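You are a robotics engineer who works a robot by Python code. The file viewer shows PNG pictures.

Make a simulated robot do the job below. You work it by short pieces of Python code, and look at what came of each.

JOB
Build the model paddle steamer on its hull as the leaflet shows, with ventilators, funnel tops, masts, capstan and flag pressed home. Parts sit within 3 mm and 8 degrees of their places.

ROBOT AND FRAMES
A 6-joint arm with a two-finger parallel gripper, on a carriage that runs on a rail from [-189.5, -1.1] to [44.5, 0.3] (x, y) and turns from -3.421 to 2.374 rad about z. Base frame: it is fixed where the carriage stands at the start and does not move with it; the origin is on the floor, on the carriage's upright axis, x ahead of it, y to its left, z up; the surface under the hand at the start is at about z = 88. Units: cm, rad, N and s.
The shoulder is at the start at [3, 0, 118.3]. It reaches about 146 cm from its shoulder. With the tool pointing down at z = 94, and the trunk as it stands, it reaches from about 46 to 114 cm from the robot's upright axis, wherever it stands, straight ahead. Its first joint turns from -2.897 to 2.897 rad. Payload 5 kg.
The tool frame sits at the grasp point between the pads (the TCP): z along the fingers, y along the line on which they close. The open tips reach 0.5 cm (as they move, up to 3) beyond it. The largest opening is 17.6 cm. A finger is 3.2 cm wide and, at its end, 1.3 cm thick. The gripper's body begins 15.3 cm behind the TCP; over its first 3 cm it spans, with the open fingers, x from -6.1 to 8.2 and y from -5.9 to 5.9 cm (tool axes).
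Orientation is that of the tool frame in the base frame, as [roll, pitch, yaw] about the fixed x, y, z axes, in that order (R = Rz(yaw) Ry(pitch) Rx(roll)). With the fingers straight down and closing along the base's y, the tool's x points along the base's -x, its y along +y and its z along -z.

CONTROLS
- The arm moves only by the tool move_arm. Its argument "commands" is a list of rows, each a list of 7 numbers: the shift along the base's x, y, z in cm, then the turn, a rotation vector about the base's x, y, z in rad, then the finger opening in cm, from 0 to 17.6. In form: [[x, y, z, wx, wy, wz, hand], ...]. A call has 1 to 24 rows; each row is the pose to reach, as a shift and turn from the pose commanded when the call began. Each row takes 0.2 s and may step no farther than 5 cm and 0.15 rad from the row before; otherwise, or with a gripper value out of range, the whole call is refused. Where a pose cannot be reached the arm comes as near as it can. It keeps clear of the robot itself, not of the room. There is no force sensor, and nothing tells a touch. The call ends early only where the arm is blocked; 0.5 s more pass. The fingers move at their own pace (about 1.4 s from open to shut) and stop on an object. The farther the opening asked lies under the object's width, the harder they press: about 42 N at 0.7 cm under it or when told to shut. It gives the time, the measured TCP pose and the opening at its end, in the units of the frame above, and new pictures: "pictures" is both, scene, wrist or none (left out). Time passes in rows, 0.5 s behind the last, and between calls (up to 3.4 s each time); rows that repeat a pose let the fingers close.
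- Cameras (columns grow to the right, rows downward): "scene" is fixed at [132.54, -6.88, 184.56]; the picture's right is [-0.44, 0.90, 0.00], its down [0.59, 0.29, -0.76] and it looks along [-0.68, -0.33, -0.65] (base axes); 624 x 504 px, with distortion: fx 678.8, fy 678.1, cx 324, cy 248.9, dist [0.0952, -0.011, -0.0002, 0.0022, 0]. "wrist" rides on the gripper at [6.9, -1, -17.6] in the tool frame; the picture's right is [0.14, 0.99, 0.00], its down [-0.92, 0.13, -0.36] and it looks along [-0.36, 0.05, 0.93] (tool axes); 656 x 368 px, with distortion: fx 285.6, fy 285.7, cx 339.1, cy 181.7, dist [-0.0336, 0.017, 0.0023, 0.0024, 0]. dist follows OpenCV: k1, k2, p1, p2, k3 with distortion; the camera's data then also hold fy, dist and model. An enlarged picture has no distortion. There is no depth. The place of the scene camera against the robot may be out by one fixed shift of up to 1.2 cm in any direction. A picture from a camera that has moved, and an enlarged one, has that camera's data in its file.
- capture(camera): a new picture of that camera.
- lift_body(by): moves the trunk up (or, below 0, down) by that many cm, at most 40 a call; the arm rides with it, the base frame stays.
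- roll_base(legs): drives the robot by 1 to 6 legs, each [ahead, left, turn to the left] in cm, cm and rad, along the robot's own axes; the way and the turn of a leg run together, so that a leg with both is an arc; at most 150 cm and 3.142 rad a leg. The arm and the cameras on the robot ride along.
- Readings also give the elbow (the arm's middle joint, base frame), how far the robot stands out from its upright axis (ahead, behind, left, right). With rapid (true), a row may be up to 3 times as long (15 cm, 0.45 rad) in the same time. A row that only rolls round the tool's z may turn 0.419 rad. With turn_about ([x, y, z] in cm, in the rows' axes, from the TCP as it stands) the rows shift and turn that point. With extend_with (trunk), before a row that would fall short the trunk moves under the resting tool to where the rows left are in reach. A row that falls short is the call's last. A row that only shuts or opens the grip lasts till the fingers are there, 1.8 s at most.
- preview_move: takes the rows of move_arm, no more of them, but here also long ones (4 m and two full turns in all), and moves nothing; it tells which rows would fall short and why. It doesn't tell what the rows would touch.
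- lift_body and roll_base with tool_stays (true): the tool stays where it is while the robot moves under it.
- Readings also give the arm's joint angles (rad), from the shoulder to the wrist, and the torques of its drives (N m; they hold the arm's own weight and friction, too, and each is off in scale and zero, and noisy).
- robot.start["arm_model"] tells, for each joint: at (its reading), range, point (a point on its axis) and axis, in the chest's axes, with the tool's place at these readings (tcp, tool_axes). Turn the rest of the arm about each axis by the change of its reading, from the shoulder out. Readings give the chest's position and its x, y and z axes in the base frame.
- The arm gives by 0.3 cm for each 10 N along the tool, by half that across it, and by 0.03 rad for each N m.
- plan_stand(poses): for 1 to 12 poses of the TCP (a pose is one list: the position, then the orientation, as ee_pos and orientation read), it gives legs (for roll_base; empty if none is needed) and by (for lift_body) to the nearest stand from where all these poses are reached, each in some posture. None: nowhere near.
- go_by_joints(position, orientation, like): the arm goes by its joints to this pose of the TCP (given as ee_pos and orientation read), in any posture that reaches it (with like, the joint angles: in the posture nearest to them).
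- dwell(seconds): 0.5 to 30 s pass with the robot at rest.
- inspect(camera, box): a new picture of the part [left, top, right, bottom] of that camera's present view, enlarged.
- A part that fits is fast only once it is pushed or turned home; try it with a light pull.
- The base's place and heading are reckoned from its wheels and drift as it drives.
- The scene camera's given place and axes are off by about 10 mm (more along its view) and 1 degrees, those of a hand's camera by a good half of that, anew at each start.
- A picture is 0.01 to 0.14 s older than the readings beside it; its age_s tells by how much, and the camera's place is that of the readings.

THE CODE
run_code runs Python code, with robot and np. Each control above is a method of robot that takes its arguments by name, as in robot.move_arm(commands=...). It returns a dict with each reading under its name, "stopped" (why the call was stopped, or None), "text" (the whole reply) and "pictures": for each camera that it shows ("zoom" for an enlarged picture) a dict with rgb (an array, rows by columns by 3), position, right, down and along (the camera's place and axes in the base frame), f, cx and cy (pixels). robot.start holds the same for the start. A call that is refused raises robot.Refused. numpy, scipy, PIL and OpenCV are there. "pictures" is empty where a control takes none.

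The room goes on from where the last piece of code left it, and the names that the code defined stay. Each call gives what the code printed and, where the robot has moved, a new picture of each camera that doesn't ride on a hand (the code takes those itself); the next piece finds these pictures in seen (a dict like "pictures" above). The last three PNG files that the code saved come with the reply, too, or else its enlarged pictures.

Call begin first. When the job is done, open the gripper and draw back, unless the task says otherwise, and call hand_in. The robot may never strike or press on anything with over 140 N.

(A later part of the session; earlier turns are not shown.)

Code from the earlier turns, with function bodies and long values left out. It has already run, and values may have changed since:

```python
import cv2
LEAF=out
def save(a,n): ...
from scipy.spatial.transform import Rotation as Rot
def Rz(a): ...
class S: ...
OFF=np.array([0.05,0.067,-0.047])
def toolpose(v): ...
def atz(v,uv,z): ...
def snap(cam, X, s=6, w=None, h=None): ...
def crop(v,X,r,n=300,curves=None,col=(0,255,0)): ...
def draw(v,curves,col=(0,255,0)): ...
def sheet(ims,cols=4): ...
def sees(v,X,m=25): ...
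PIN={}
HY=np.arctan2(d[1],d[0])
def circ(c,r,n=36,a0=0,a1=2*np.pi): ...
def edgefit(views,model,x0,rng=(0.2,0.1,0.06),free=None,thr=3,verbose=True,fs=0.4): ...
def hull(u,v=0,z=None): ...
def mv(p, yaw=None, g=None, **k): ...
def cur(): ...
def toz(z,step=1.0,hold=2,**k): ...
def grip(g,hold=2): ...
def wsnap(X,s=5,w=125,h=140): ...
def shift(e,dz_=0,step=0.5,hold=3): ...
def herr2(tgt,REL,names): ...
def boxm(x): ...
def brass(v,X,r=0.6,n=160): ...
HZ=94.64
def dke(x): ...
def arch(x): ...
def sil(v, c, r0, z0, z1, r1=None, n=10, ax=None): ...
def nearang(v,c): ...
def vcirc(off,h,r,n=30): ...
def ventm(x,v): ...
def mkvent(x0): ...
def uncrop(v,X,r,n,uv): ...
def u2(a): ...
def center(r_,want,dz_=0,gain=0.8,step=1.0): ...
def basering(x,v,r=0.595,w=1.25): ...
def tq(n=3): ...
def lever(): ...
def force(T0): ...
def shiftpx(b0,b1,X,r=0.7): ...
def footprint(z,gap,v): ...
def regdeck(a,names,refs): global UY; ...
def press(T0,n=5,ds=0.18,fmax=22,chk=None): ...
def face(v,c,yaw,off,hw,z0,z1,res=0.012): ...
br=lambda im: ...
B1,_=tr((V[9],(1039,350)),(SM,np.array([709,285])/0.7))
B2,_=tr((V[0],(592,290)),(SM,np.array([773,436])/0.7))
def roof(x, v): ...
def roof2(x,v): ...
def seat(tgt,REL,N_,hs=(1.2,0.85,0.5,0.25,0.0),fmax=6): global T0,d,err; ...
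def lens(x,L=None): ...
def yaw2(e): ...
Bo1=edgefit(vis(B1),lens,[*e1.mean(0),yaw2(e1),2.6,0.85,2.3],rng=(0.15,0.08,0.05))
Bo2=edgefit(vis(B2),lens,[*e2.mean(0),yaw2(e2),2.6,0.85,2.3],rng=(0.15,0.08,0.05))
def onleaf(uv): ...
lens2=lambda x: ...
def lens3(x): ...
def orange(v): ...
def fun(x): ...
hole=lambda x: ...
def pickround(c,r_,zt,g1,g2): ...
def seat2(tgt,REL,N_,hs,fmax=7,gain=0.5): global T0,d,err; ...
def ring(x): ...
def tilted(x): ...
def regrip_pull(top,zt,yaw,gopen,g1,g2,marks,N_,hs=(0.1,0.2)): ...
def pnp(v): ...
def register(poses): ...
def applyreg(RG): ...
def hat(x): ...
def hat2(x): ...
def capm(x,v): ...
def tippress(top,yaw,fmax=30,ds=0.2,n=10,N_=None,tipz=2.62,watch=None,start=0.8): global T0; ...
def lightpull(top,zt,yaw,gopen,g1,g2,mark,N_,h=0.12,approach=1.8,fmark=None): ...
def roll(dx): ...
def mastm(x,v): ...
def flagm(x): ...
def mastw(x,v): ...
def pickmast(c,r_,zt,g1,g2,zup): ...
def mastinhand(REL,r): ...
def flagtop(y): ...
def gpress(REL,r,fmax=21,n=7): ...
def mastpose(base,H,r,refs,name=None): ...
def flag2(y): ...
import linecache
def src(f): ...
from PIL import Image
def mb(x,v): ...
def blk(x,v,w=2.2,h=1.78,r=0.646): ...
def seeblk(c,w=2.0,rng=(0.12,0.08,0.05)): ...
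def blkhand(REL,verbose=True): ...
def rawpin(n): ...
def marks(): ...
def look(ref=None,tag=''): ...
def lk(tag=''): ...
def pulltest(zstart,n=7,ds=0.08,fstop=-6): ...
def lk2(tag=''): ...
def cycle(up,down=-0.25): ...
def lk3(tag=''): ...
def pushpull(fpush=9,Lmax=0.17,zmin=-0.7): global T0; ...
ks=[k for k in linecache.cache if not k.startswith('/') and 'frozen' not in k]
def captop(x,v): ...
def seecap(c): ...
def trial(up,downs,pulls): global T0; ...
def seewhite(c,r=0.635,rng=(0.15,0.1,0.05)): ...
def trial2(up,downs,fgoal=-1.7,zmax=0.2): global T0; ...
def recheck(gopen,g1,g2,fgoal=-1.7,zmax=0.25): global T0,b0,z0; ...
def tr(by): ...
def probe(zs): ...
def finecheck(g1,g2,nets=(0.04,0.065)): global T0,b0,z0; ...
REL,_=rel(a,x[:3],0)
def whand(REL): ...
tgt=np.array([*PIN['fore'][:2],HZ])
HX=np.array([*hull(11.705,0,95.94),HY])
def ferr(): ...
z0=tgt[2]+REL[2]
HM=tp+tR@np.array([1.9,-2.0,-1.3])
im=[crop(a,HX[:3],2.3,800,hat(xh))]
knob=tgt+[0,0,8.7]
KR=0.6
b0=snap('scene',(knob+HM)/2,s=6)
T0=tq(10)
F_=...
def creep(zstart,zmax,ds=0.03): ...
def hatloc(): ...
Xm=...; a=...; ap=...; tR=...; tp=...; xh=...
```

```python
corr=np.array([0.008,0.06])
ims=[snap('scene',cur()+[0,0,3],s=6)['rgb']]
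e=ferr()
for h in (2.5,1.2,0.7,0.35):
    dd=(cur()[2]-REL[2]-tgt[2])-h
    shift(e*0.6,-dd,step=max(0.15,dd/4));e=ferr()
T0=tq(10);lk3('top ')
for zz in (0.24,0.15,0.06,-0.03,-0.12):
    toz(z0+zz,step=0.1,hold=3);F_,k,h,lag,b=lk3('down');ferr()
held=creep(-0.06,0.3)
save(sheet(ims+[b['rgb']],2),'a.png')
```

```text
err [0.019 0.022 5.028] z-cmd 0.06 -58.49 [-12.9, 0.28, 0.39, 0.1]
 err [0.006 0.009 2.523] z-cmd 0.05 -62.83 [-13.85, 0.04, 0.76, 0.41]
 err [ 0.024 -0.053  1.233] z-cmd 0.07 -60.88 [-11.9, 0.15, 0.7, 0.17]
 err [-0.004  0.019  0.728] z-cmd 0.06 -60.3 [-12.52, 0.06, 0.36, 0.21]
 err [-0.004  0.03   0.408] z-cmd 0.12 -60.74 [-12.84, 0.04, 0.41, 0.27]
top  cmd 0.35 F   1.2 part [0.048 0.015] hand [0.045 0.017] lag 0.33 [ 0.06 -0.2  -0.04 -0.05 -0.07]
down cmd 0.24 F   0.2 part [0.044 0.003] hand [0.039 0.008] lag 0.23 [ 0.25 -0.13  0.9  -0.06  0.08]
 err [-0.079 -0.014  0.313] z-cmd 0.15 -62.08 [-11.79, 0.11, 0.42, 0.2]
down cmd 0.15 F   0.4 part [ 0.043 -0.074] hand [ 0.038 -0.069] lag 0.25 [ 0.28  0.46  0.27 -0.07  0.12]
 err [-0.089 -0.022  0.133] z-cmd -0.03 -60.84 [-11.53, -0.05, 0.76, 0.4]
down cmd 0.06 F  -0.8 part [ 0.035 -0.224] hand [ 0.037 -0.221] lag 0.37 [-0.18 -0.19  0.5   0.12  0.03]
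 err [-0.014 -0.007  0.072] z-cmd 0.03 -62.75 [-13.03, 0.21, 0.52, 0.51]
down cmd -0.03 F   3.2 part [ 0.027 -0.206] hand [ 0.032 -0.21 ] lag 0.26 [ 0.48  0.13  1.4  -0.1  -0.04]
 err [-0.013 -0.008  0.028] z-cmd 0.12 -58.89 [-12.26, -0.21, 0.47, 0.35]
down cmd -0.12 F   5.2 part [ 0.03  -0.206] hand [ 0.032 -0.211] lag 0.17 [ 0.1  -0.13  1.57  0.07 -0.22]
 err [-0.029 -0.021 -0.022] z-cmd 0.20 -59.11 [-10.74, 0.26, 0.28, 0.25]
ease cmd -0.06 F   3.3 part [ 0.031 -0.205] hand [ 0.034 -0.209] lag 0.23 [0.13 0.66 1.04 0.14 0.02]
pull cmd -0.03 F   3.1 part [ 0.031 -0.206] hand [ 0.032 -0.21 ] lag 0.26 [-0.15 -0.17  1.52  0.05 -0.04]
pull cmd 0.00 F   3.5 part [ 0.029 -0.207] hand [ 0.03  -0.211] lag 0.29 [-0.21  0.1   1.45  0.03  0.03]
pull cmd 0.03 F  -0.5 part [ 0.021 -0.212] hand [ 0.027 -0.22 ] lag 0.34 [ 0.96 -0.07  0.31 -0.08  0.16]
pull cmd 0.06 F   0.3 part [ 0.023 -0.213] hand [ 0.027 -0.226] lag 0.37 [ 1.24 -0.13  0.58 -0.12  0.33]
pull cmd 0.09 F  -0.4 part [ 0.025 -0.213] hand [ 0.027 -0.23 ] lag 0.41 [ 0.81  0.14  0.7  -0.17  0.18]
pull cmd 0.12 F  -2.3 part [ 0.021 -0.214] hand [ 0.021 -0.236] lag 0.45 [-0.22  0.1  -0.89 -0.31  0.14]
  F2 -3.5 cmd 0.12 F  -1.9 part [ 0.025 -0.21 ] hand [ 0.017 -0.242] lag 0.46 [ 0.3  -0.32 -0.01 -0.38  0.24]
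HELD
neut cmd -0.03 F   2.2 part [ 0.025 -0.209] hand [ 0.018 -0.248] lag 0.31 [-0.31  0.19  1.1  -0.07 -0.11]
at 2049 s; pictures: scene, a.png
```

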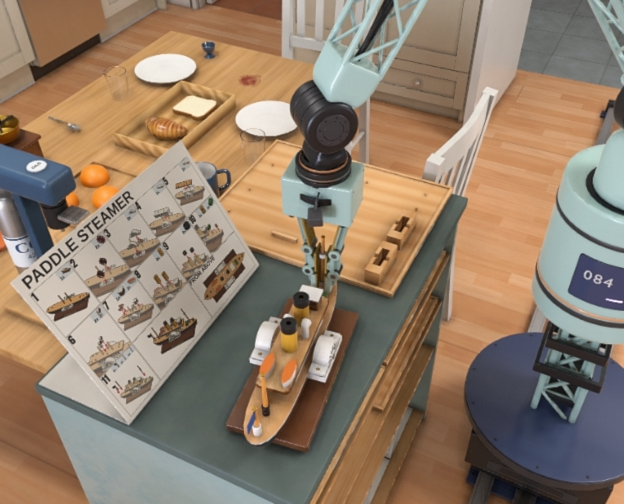

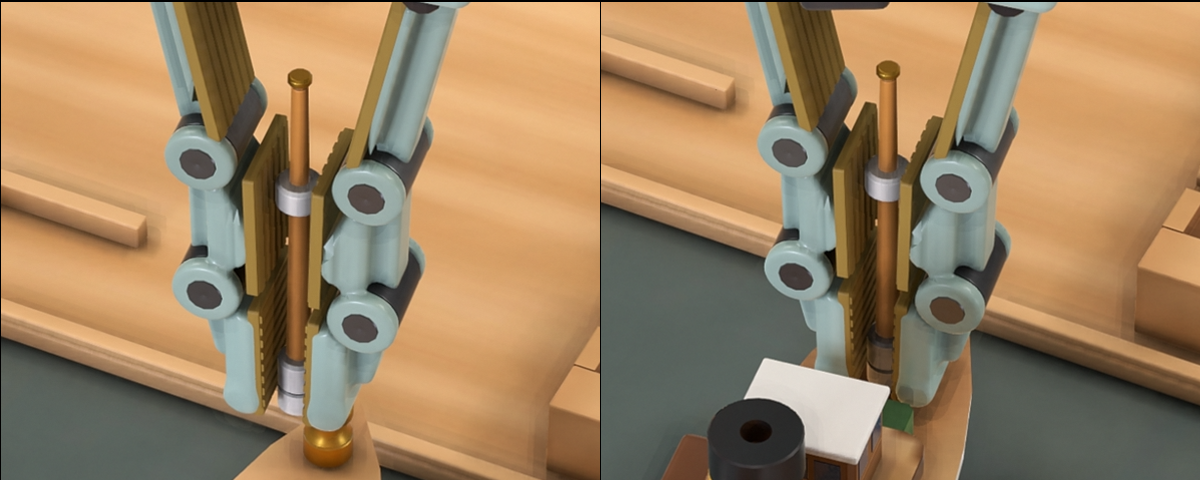

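```python
F_,k0,h0,lag,b=lk3('now ')
ok=None
for zz in (0.03,0.06,0.09,0.12,0.15):
    toz(z0+zz,step=0.1,hold=3);F_,k,h,lag,b=lk3('pull')
    if k[1]-k0[1]>0.04: ok=False;break
    if F_<-1.5:
        F2=(tq(6)[1]-T0[1])/lever();print('F2',F2)
        b=snap('scene',(knob+HM)/2,s=6);k=shiftpx(b0,b,knob,KR)[0];print(k)
        if F2<-1.5 and k[1]-k0[1]<0.04: ok=True;break
print(ok)
if ok:
    toz(z0-0.02,step=0.1,hold=2);grip(2.3,hold=3)
    a,x,r_=seewhite(tgt,0.64);ferr()
    b=snap('scene',(knob+HM)/2,s=6)
    a2=wsnap(tgt+[0,0,7],s=5,w=125,h=170)
    save(sheet([draw(a2,[np.array([x[:3],x[:3]+[0,0,12.75]])]),b['rgb']],2),'a.png')
```

```text
now  cmd -0.03 F   2.9 part [ 0.025 -0.209] hand [ 0.018 -0.247] lag 0.31 [ 0.09  0.21  0.46 -0.03 -0.11]
pull cmd 0.03 F   1.1 part [ 0.026 -0.186] hand [ 0.02  -0.226] lag 0.34 [ 1.6  -0.68  1.55 -0.8   0.39]
pull cmd 0.06 F  -0.8 part [ 0.03  -0.185] hand [ 0.026 -0.216] lag 0.36 [ 2.16 -0.02  0.34 -0.54  0.34]
pull cmd 0.09 F  -0.2 part [ 0.03  -0.183] hand [ 0.029 -0.208] lag 0.38 [ 2.39  0.07  0.39 -0.46  0.22]
pull cmd 0.12 F  -2.6 part [ 0.03  -0.193] hand [ 0.032 -0.213] lag 0.42 [ 0.12 -0.22 -1.15 -0.09  0.09]
F2 -3.7451761863923982
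[ 0.027 -0.192]
True
gap 2.28
[ 50.813 -46.857  94.64    0.64 ] n 39 med 0.28
[-0.009 -0.006  3.283]
 err [-0.029 -0.008  0.017] z-cmd 0.08 -61.58 [-12.44, 0.14, 0.61, 0.35]
at 2065 s; pictures: scene, a.png
```

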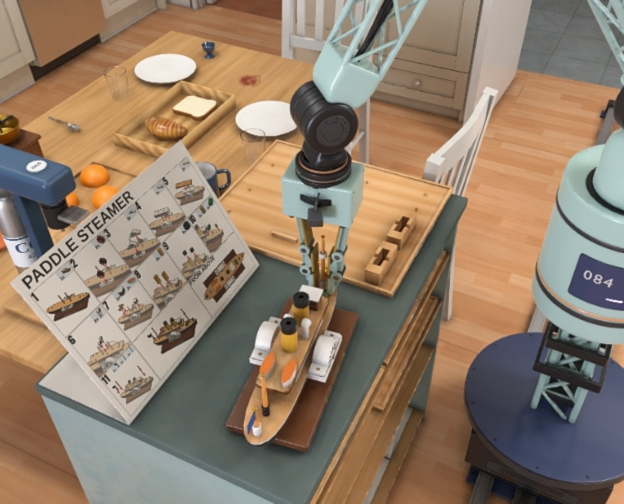

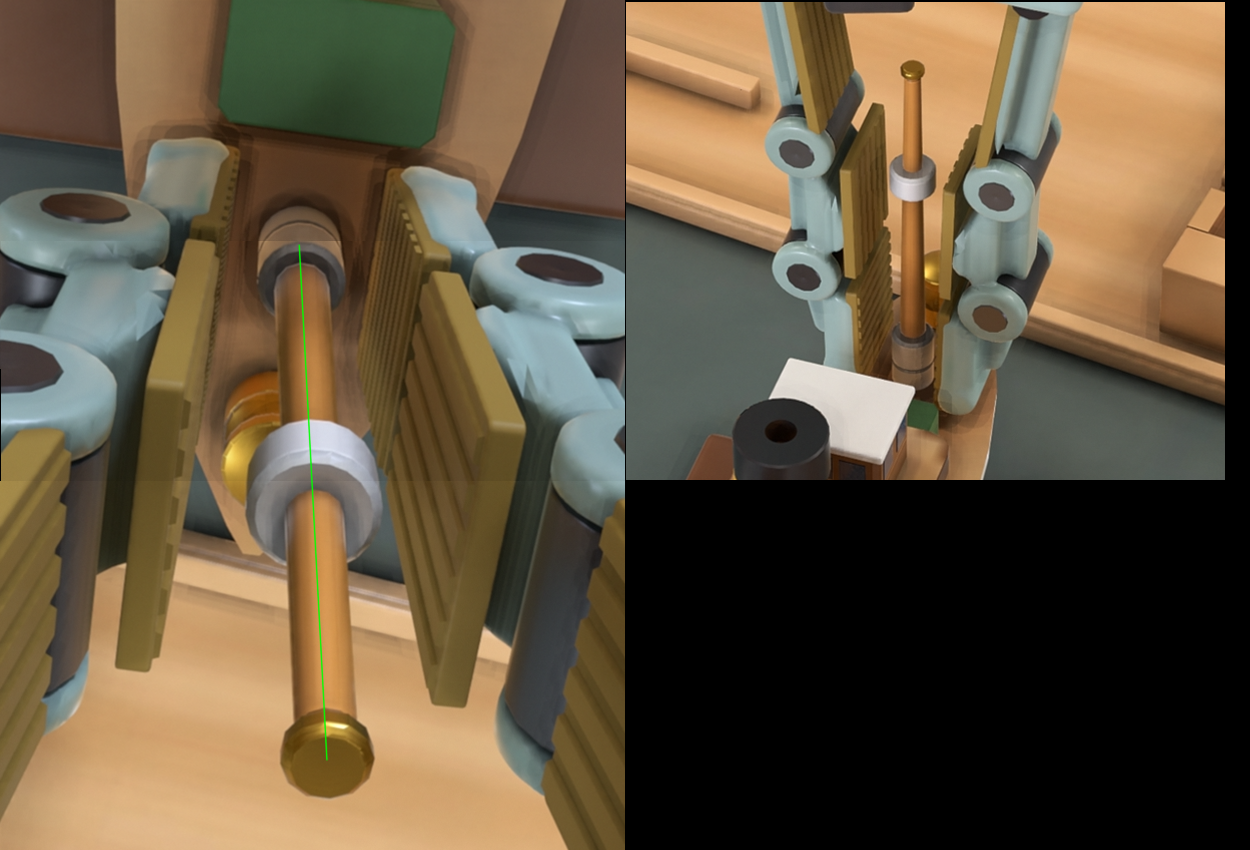

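```python
toz(z0+3,step=0.7);toz(115,step=1.5,hold=3)
grip(8.0)
views=[]
for u in (15,6,-3,-12):
    p=hull(u,0,115);mv(p,HY,8.0,hold=3)
    a=wsnap(hull(u-5,0,97),s=4,w=200,h=200);views.append(a)
mv([45,-30,122],HY,8.0,hold=3)
b=snap('scene',hull(0,0,98),s=5,w=170,h=240)
save(b['rgb'],'b.png')
save(sheet([v['rgb'] for v in views],2),'a.png')
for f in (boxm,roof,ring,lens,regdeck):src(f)
print(B1,B2,Bo1,Bo2)
```

```text
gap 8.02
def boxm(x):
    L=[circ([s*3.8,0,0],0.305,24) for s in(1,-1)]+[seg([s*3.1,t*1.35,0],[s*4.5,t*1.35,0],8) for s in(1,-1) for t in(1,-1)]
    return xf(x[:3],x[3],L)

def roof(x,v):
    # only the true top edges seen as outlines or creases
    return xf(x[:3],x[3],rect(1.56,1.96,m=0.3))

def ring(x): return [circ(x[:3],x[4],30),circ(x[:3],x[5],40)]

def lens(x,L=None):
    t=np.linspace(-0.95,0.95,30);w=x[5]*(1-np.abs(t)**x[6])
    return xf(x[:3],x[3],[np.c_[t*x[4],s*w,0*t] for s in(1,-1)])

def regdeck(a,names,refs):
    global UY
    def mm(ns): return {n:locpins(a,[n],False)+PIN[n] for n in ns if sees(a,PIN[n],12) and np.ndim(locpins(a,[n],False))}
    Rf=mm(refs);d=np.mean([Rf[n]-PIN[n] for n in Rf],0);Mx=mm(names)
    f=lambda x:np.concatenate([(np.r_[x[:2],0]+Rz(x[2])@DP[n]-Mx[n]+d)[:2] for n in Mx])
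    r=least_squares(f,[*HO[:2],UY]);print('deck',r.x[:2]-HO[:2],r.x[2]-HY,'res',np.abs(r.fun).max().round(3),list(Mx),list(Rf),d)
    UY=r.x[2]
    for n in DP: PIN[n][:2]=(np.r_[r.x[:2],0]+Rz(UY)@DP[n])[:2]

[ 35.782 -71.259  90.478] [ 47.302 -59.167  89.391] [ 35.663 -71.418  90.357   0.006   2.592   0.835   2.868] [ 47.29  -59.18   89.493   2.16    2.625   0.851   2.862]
at 2078 s; pictures: scene, b.png, a.png
```

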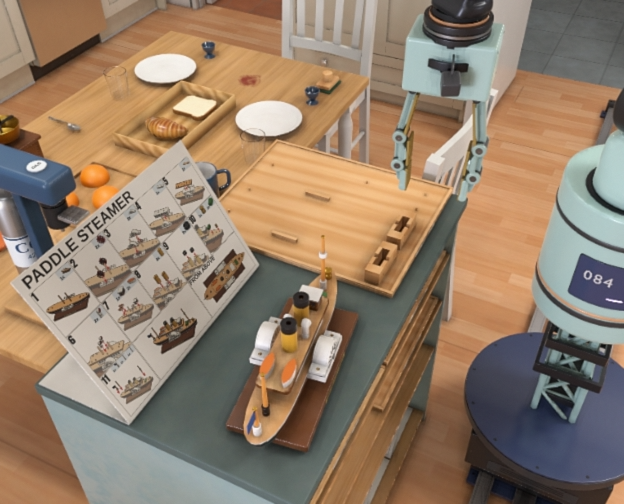

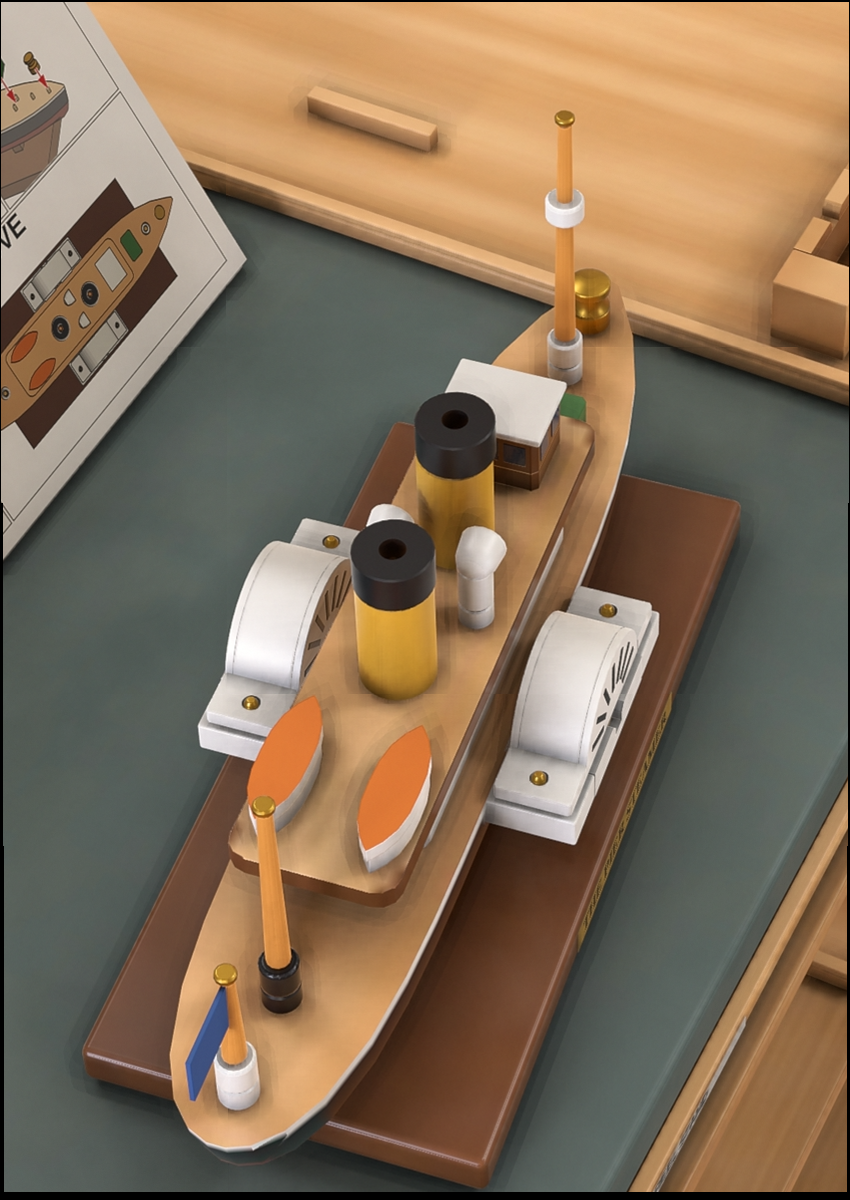

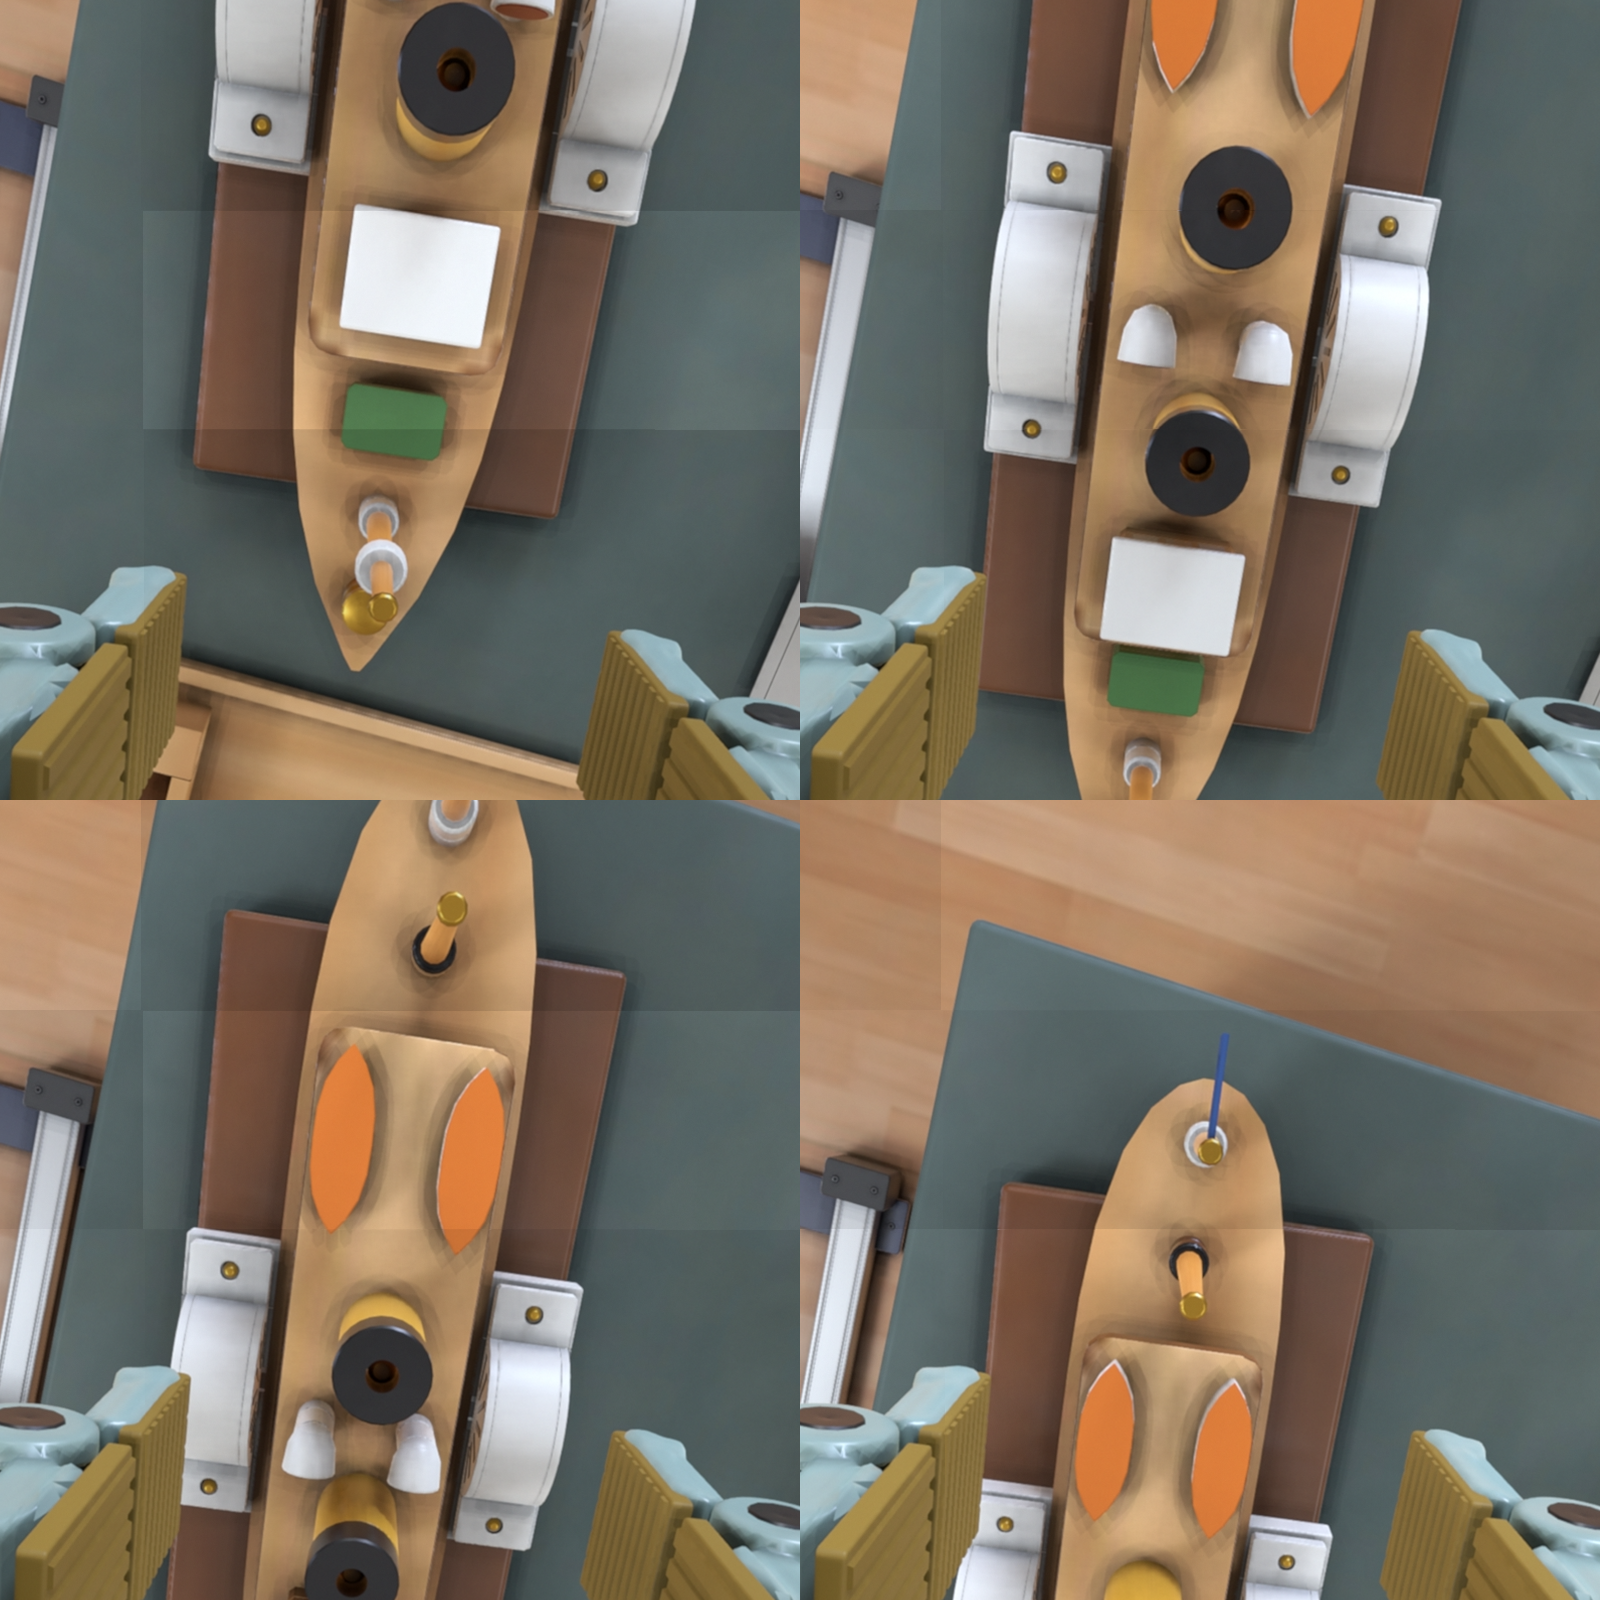

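```python
def regv(a):
    ds=[]
    for n in ('bLf','bLa','bRf','bRa'):
        X=PIN[n].copy();X[2]=95.23
        if not sees(a,X,15): continue
        try: ds.append(atz(a,brass(a,X),X[2])[0]-X)
        except Exception: pass
    d=np.mean(ds,0);print('reg',len(ds),d[:2],np.round(np.std(ds,0)[:2],3));v=dict(a);v['o']=a['o']-d;return v
V=[regv(a) for a in views]
def uv(p): 
    q=Rz(-HY)@(np.array(p[:3])-hull(0,0,0));return np.round(q,2)
def lens3(x):
    L=lens([0,0,0,0,2.6,0.84,2.865]);R=Rot.from_euler('xyz',[x[4],x[5],x[3]]).as_matrix()
    return [l@R.T+np.array(x[:3]) for l in L]
ims=[]
for nm,(p,q) in {'boat stbd':('bo1','bo3'),'boat port':('bo2','bo4')}.items():
    c=(PIN[p]+PIN[q])/2;best=None
    xs=edgefit([V[2],V[3],b],lens3,[c[0],c[1],99.25,HY,0,0],rng=(0.25,0.12,0.06),verbose=True)
    print(nm,'off',xs[:2]-c[:2],'z',round(xs[2],2),'deg',np.degrees([xs[3]-HY,xs[4],xs[5]]))
    ims+= [crop(V[2],xs[:3],3.2,450,lens3(xs)),crop(b,xs[:3],3.2,450,lens3(xs))]
xs=edgefit([V[0],V[1]],hat,HX,rng=(0.15,0.08,0.05));print('hatch',xs[:3]-HX[:3],np.degrees(xs[3]-HY));ims.append(crop(V[0],xs[:3],3,450,hat(xs)))
c=(PIN['w1']+PIN['w2'])/2
xs=edgefit([V[0],V[1],b],roof,[c[0],c[1],100.7,HY],rng=(0.3,0.15,0.06));print('roof',xs[:2]-c[:2],xs[2],np.degrees(xs[3]-HY));ims.append(crop(b,xs[:3],3.2,450,roof(xs,b)))
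for u,vs in ((3,[V[0],V[1],b]),(-3,[V[1],V[2],b])):
    c=hull(u,0,103.87);xs=edgefit(vs,ring,[*c,0,0.455,1.36],free=[0,1,2,4,5],rng=(0.2,0.1,0.05));print('top',u,xs[:3]-c,xs[4:]);ims.append(crop(b,xs[:3],2.2,450,ring(xs)))
save(sheet(ims,4),'a.png')
```

```text
reg 2 [-0.036 -0.05 ] [0.012 0.001]
reg 4 [0.004 0.031] [0.014 0.013]
reg 4 [0.016 0.036] [0.018 0.013]
reg 2 [-0.027  0.019] [0.019 0.003]
[ 73.704 -41.575  99.326  -2.996  -0.005  -0.002] n 174 med 0.23
boat stbd off [ 0.024 -0.012] z 99.33 deg [-0.155 -0.278 -0.1  ]
[ 74.193 -45.237  99.386  -2.993   0.01    0.009] n 176 med 0.28
boat port off [-0.045  0.092] z 99.39 deg [0.011 0.588 0.498]
[ 54.031 -46.465  96.017  -2.997] n 100 med 0.24
hatch [ 0.04  -0.028  0.077] -0.24133370293631268
[ 58.242 -45.767 100.522  -2.997] n 137 med 0.27
roof [0.019 0.017] 100.52150001427611 -0.22752575537076594
[ 62.606 -45.146 103.913   0.      0.433   1.332] n 196 med 0.25
top 3 [0.006 0.004 0.043] [0.433 1.332]
[ 68.529 -44.266 103.867   0.      0.433   1.336] n 205 med 0.36
top -3 [-0.005 -0.004 -0.003] [0.433 1.336]
at 2078 s; pictures: a.png
```

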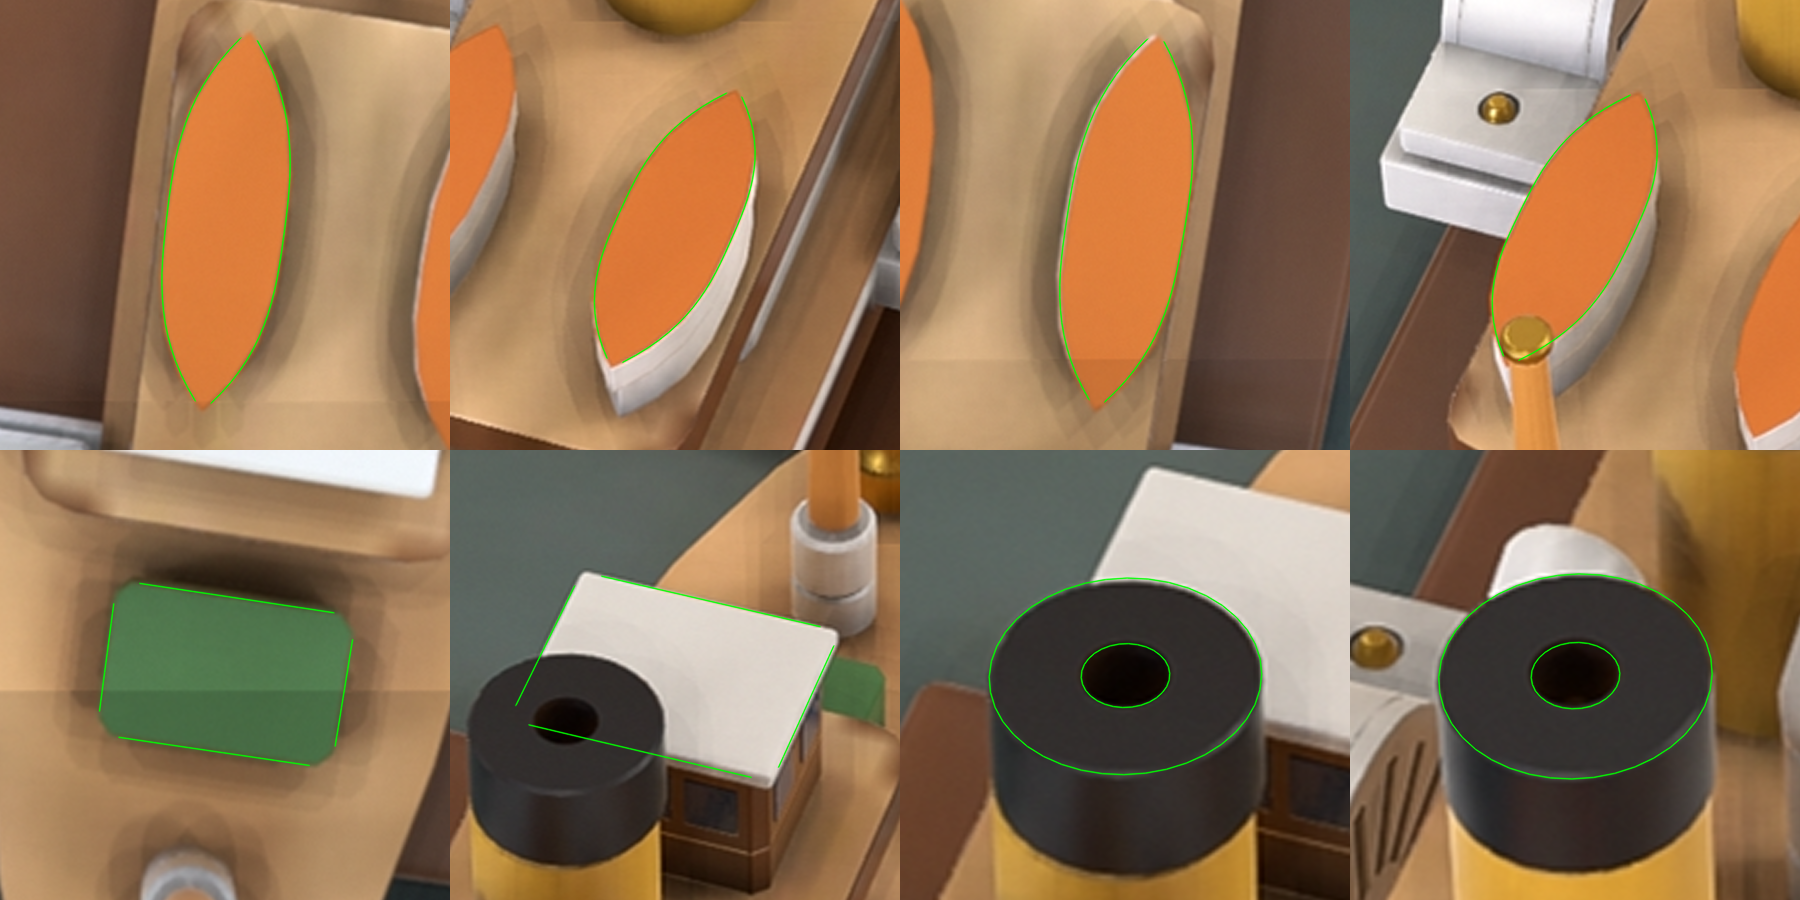

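```python
print(LEAF.shape)
save(LEAF if max(LEAF.shape[:2])<=1900 else cv2.resize(LEAF,None,fx=1900/max(LEAF.shape[:2]),fy=1900/max(LEAF.shape[:2]),interpolation=cv2.INTER_AREA),'leaf.png')
ims=[]
for n,H_,vs in (('fore',12.7,[V[0],b]),('aft',9.75,[V[2],V[3],b]),('flag',6.3,[V[3],b])):
    base=np.array([*PIN[n][:2],HZ])
    m=lambda x:[circ(np.array([x[0],x[1],x[2]]),0.33,24)]
    xs=edgefit(vs,m,[*base[:2],HZ+H_-0.1],rng=(0.25,0.12,0.06),verbose=False)
    print(n,'knob off',xs[:2]-base[:2],'height %.2f'%(xs[2]-HZ),'lean deg %.1f'%np.degrees(np.hypot(*(xs[:2]-base[:2]))/H_))
    ims+=[crop(vs[0],xs,1.0,300,m(xs)),crop(b,xs,1.0,300,m(xs))]
v=V[3];base=np.array([*PIN['flag'][:2],HZ]);dirn=(hull(-1,0,0)-hull(0,0,0))
ims.append(crop(v,base+dirn*1.5+[0,0,5.5],2.5,300,[np.array([base+[0,0,5.8],base+dirn*3.2+[0,0,5.8]])]))
save(sheet(ims,4),'a.png')
```

```text
(1400, 2000, 3)
fore knob off [-0.049 -0.022] height 12.70 lean deg 0.2
aft knob off [-0.022 -0.005] height 9.64 lean deg 0.1
flag knob off [ 0.002 -0.03 ] height 6.29 lean deg 0.3
at 2078 s; pictures: leaf.png, a.png
```

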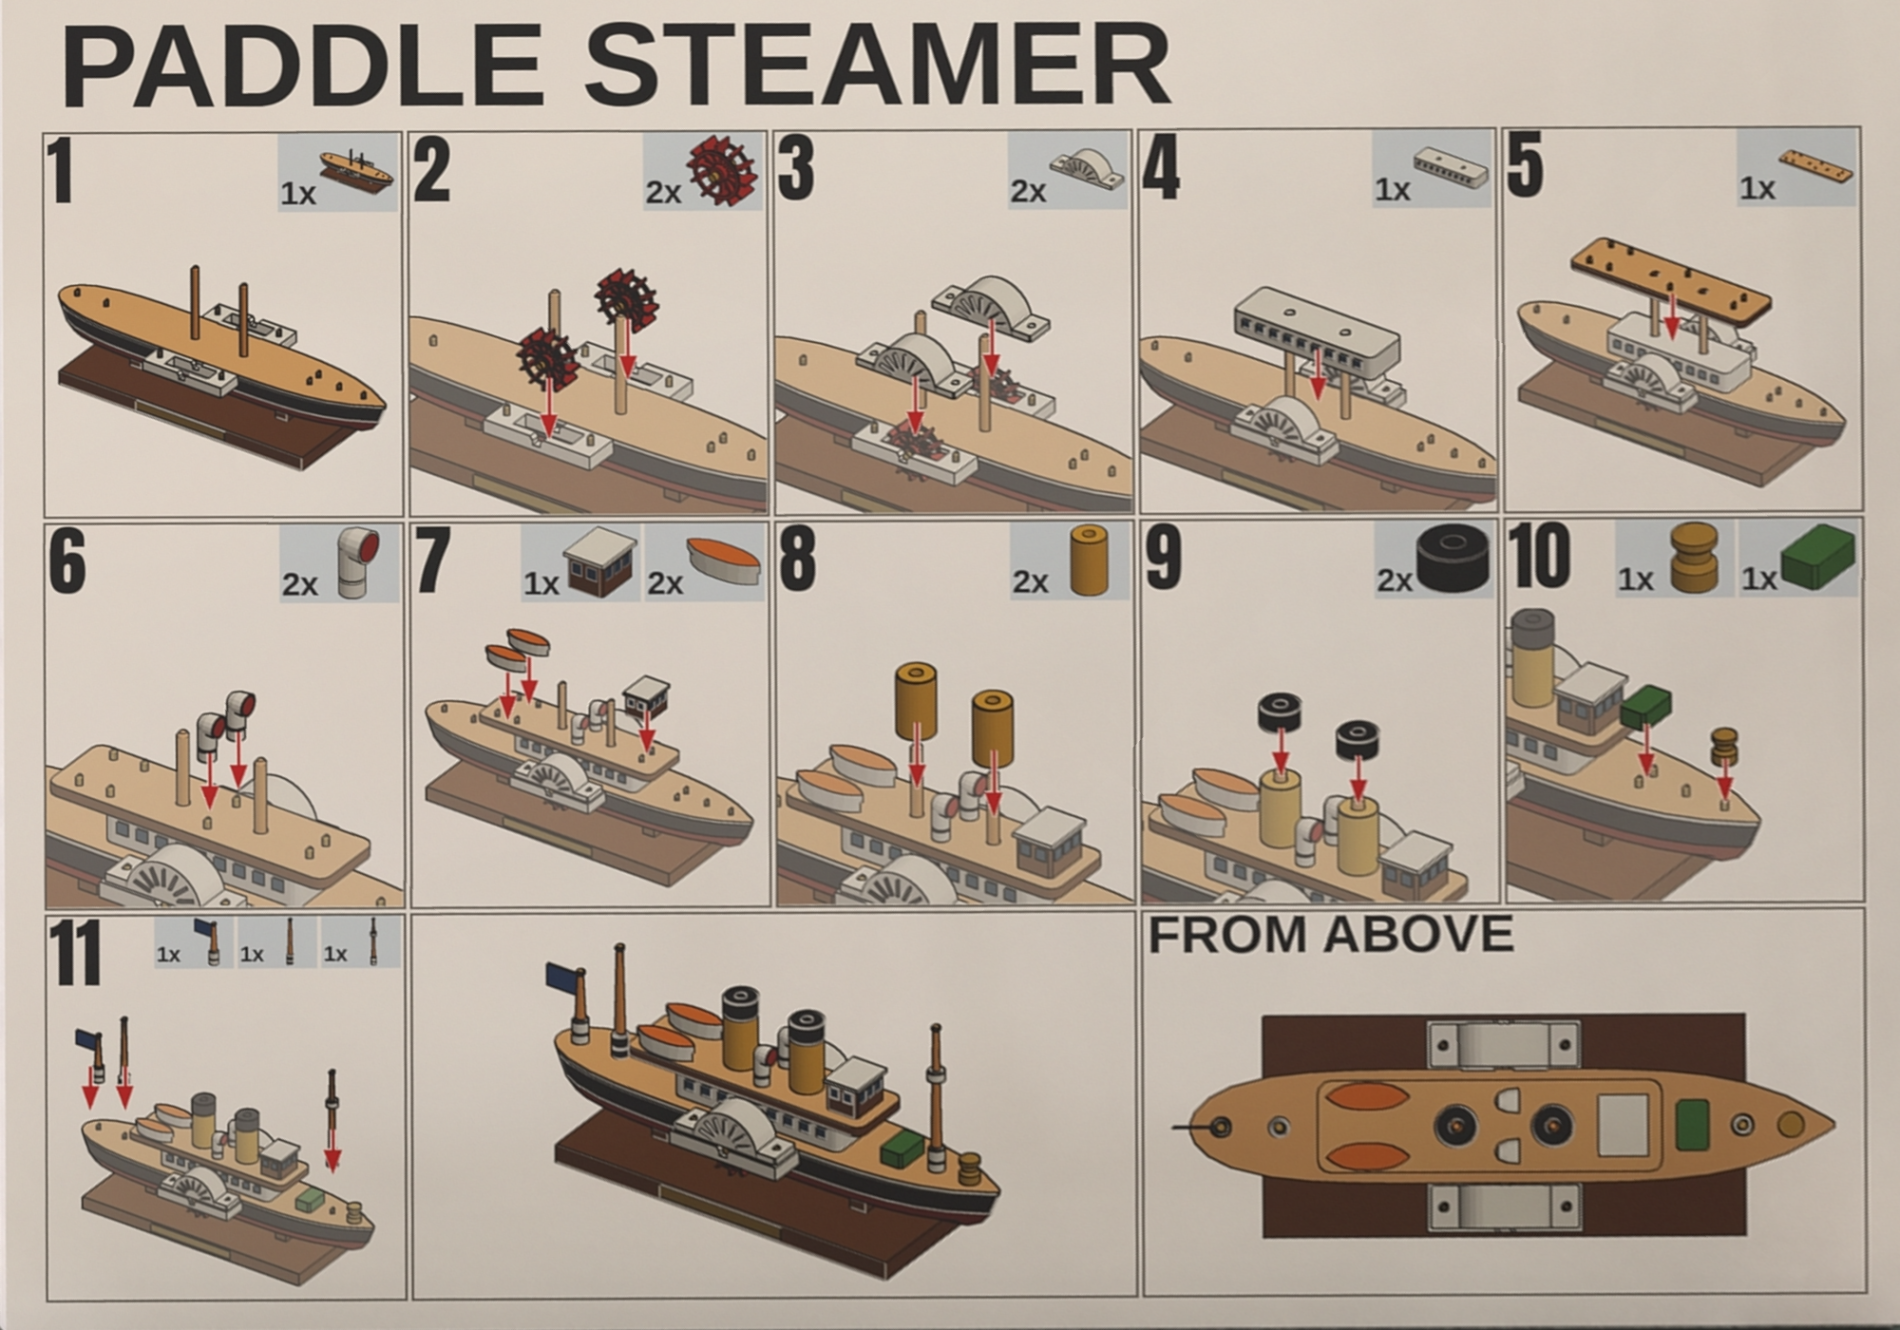

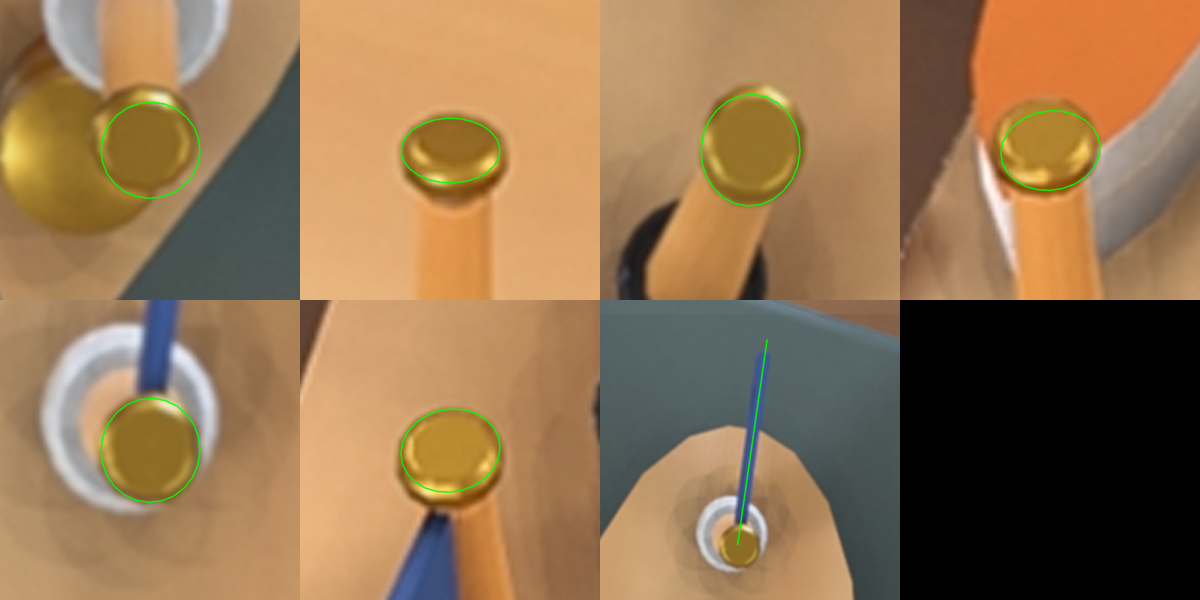

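```python
import os,glob,json
fs=sorted(glob.glob('*_zoom.png'),key=lambda f:int(f.split('_')[0]));print(os.getcwd(),len(fs),fs[:2],fs[-2:])
if fs:
    im=Image.open(fs[-1]);print(im.size,im.info)
    print([f for f in os.listdir('.') if not f.endswith('_zoom.png')][:40])
```

```text
/workdir/runs/start0 0 [] []
at 2078 s; pictures: none, as the robot has not moved
```

```python
for i,l in enumerate(S.log):
    p=l[0]+OFF;q=uv(p)
    if abs(q[1])<0.4 and abs(abs(q[0])-3)<0.4 and 104.3<p[2]<106.8 and l[5]<3.6 and i>len(S.log)*0.3:
        print(i,q,'g',l[2],'gap',l[5],'meas z %.2f'%l[3][2],'tq',l[6][1],l[6][3:6])
```

```text
300 [  3.1    0.01 106.71] g 2.1 gap 2.59 meas z 106.76 tq -65.97 [-16.4, -0.17, 0.55]
301 [  3.09   0.01 105.41] g 2.1 gap 2.59 meas z 105.48 tq -65.49 [-16.82, 0.4, 0.87]
320 [ -2.92  -0.04 106.59] g 1.9 gap 2.68 meas z 106.59 tq -67.65 [-17.61, -0.04, 0.46]
321 [ -2.91  -0.04 106.19] g 1.9 gap 2.68 meas z 106.24 tq -68.73 [-16.86, 0.09, 0.63]
322 [ -2.89  -0.04 105.84] g 1.9 gap 2.68 meas z 105.93 tq -68.04 [-15.66, -0.06, 0.79]
323 [ -2.89  -0.05 105.49] g 1.9 gap 2.68 meas z 105.57 tq -68.85 [-14.92, 0.3, 1.28]
324 [ -2.89  -0.05 105.31] g 1.9 gap 2.68 meas z 105.53 tq -66.26 [-13.48, 0.19, 1.36]
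325 [ -2.89  -0.05 105.13] g 1.9 gap 2.68 meas z 105.53 tq -62.65 [-13.24, -0.53, 0.87]
326 [ -2.89  -0.05 104.95] g 1.9 gap 2.68 meas z 105.53 tq -60.24 [-12.46, -0.43, 0.98]
327 [ -2.89  -0.05 104.77] g 1.9 gap 2.66 meas z 105.53 tq -54.57 [-8.8, -0.44, 1.67]
328 [ -2.89  -0.05 104.59] g 1.9 gap 2.66 meas z 105.39 tq -53.82 [-9.93, -0.36, 0.64]
329 [ -2.89  -0.05 105.34] g 1.9 gap 2.51 meas z 105.19 tq -71.84 [-17.89, 0.3, 0.84]
330 [ -2.89  -0.05 105.57] g 1.9 gap 2.51 meas z 105.58 tq -67.99 [-15.9, 0.37, 0.59]
331 [ -2.89  -0.05 105.69] g 1.9 gap 2.51 meas z 105.73 tq -68.4 [-16.8, 0.21, 0.42]
332 [ -2.89  -0.05 105.29] g 1.9 gap 2.51 meas z 105.25 tq -69.53 [-15.6, 0.06, 0.63]
333 [ -2.89  -0.05 105.29] g 3.5 gap 3.49 meas z 105.25 tq -68.2 [-16.83, 0.08, 0.54]
339 [ -2.96  -0.02 106.64] g 0.0 gap 0.0 meas z 106.67 tq -69.15 [-17.21, 0.18, 0.39]
340 [ -2.96  -0.02 106.44] g 0.0 gap 0.0 meas z 106.59 tq -68.85 [-15.62, 0.06, 0.44]
341 [ -2.96  -0.02 106.24] g 0.0 gap 0.0 meas z 106.55 tq -64.66 [-15.85, 0.38, 0.49]
342 [ -2.96  -0.02 106.04] g 0.0 gap 0.0 meas z 106.55 tq -60.59 [-13.18, 0.42, 0.27]
343 [ -2.96  -0.02 105.84] g 0.0 gap 0.0 meas z 106.55 tq -58.41 [-12.56, -0.06, 0.34]
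344 [ -2.96  -0.02 105.64] g 0.0 gap 0.0 meas z 106.55 tq -54.45 [-10.41, 0.07, 0.12]
345 [ -2.96  -0.02 105.44] g 0.0 gap 0.0 meas z 106.54 tq -50.61 [-9.53, 0.19, -0.13]
346 [ -2.96  -0.02 105.24] g 0.0 gap 0.0 meas z 106.54 tq -45.31 [-8.03, 0.11, -0.19]
347 [ -2.96  -0.02 105.04] g 0.0 gap 0.0 meas z 106.54 tq -44.94 [-7.78, 0.07, -0.36]
348 [ -2.96  -0.02 104.84] g 0.0 gap 0.0 meas z 106.54 tq -37.76 [-4.01, -0.05, -0.59]
354 [ -2.98   0.   105.52] g 3.5 gap 3.46 meas z 105.45 tq -69.81 [-17.04, 0.02, 0.43]
355 [ -2.98   0.   105.52] g 3.0 gap 3.02 meas z 105.45 tq -68.68 [-18.1, 0.1, 0.45]
356 [ -2.98   0.   105.52] g 2.3 gap 2.52 meas z 105.45 tq -69.5 [-16.65, -0.01, 0.1]
357 [ -2.98   0.   105.64] g 2.3 gap 2.52 meas z 105.46 tq -71.68 [-17.38, 0.02, 0.12]
358 [ -2.98   0.   105.76] g 2.3 gap 2.52 meas z 105.46 tq -72.82 [-21.0, 0.04, 0.3]
359 [ -2.98   0.   105.49] g 2.3 gap 2.52 meas z 105.47 tq -69.51 [-17.07, -0.09, 0.44]
360 [ -2.98   0.   105.49] g 3.5 gap 3.5 meas z 105.47 tq -68.16 [-14.49, 0.04, 0.58]
380 [  3.09  -0.01 106.66] g 2.1 gap 2.7 meas z 106.74 tq -80.05 [-20.4, 0.16, 0.57]
381 [  3.13  -0.01 106.26] g 2.1 gap 2.7 meas z 106.29 tq -79.74 [-19.16, 0.11, 0.61]
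382 [  3.13  -0.02 105.91] g 2.1 gap 2.7 meas z 106.00 tq -79.45 [-19.9, 0.23, 0.51]
383 [  3.13  -0.03 105.56] g 2.1 gap 2.7 meas z 105.55 tq -80.62 [-18.47, 0.26, 0.63]
384 [  3.13  -0.03 105.51] g 2.1 gap 2.7 meas z 105.56 tq -80.05 [-19.03, 0.06, 0.53]
385 [  3.13  -0.03 105.51] g 3.5 gap 3.48 meas z 105.56 tq -79.45 [-20.33, 0.1, 0.65]
391 [  3.04   0.03 106.64] g 0.0 gap 0.01 meas z 106.53 tq -79.22 [-18.58, 0.25, 0.56]
392 [  3.04   0.03 106.44] g 0.0 gap 0.01 meas z 106.39 tq -81.29 [-18.27, -0.12, 0.52]
393 [  3.04   0.03 106.24] g 0.0 gap 0.01 meas z 106.35 tq -76.16 [-16.46, 0.22, 0.74]
394 [  3.04   0.03 106.04] g 0.0 gap 0.01 meas z 106.35 tq -73.25 [-16.69, 0.08, 0.51]
395 [  3.04   0.03 105.84] g 0.0 gap 0.01 meas z 106.35 tq -70.04 [-16.57, -0.26, -0.53]
396 [  3.04   0.03 105.64] g 0.0 gap 0.01 meas z 106.35 tq -64.16 [-11.01, 0.34, 0.07]
397 [  3.04   0.03 105.44] g 0.0 gap 0.01 meas z 106.35 tq -62.77 [-11.8, 0.1, 0.15]
398 [  3.04   0.03 105.24] g 0.0 gap 0.01 meas z 106.35 tq -56.62 [-9.43, 0.13, 0.12]
399 [  3.04   0.03 105.04] g 0.0 gap 0.01 meas z 106.34 tq -52.54 [-9.0, 0.03, 0.02]
400 [  3.04   0.03 104.84] g 0.0 gap 0.01 meas z 106.34 tq -49.44 [-7.15, -0.35, -1.26]
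406 [  3.04   0.   105.52] g 3.5 gap 3.47 meas z 105.47 tq -79.2 [-17.65, 0.4, 0.62]
407 [  3.04   0.   105.52] g 3.0 gap 2.97 meas z 105.47 tq -79.99 [-20.65, 0.39, 0.56]
408 [  3.04   0.   105.52] g 2.3 gap 2.67 meas z 105.46 tq -80.09 [-17.99, 0.01, 0.45]
409 [  3.04   0.   105.64] g 2.3 gap 2.67 meas z 105.47 tq -81.58 [-22.82, -0.43, -0.33]
410 [  3.04   0.   105.76] g 2.3 gap 2.67 meas z 105.47 tq -84.69 [-22.86, 0.12, 0.43]
411 [  3.04   0.   105.49] g 2.3 gap 2.67 meas z 105.46 tq -81.8 [-19.92, 0.38, 0.21]
412 [  3.04   0.   105.49] g 3.5 gap 3.49 meas z 105.47 tq -80.09 [-19.35, 0.32, 0.49]
at 2078 s; pictures: none, as the robot has not moved
```

```python
for i,l in enumerate(S.log):
    p=l[0]+OFF;q=uv(p)
    if abs(abs(q[1])-1.6)<0.5 and abs(q[0])<1.2 and 99<p[2]<103.5 and l[5]<3.0:
        print(i,q,'g',l[2],'gap',l[5],'meas z %.2f'%l[3][2],'tq',l[6][1],l[6][3:6])
```

```text
at 2078 s; pictures: none, as the robot has not moved
```

```python
for i,l in enumerate(S.log[:300]):
    p=l[0]+OFF;q=uv(p)
    if abs(abs(q[1])-1.6)<0.9 and abs(q[0])<2.0 and 97<p[2]<106.5:
        print(i,q,'g',l[2],'gap',l[5],'meas z %.2f'%l[3][2],'tq',l[6][1],l[6][3:6])
print(len(S.log))
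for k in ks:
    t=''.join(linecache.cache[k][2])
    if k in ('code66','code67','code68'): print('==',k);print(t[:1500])
```

```text
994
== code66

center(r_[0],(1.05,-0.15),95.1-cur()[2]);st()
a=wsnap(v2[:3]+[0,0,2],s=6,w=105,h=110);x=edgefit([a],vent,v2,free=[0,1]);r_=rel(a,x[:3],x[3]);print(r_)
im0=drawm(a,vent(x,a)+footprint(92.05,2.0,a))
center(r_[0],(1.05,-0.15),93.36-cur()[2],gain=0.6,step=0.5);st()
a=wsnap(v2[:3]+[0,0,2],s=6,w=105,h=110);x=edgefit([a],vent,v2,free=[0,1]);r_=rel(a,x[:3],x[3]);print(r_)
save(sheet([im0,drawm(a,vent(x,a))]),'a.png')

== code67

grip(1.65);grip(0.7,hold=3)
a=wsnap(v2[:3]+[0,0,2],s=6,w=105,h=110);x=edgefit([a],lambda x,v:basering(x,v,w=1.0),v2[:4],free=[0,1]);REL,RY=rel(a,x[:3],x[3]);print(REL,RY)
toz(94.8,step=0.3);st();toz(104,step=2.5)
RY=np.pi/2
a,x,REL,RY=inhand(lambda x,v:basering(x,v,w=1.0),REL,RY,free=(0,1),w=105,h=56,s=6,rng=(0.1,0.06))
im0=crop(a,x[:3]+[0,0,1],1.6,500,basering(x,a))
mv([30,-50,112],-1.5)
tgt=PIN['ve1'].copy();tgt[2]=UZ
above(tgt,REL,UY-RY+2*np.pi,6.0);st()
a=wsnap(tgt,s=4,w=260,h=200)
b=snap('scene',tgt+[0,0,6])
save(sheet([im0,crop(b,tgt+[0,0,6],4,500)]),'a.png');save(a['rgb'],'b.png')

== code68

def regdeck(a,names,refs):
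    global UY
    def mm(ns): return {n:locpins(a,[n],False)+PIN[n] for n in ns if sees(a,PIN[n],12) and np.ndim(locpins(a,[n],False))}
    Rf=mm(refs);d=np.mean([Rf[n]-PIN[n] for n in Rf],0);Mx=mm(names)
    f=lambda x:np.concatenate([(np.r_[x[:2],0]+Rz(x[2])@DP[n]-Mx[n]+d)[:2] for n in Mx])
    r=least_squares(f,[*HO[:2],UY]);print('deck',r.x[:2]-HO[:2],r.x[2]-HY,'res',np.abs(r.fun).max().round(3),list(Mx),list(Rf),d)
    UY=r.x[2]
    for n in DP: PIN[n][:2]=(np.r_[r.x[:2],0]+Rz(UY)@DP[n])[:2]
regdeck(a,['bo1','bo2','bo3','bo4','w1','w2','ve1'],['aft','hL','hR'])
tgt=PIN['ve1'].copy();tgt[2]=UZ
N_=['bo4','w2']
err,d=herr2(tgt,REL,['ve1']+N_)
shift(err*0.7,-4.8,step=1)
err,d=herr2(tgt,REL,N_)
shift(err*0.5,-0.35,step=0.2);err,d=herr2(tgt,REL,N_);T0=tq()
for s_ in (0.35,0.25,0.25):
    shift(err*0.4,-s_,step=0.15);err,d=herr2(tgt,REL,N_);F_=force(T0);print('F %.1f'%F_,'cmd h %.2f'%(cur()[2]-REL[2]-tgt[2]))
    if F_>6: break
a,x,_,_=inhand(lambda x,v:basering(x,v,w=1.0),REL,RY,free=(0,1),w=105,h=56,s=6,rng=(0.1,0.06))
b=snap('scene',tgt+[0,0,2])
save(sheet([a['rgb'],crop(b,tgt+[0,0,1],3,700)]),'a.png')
at 2078 s; pictures: none, as the robot has not moved
```

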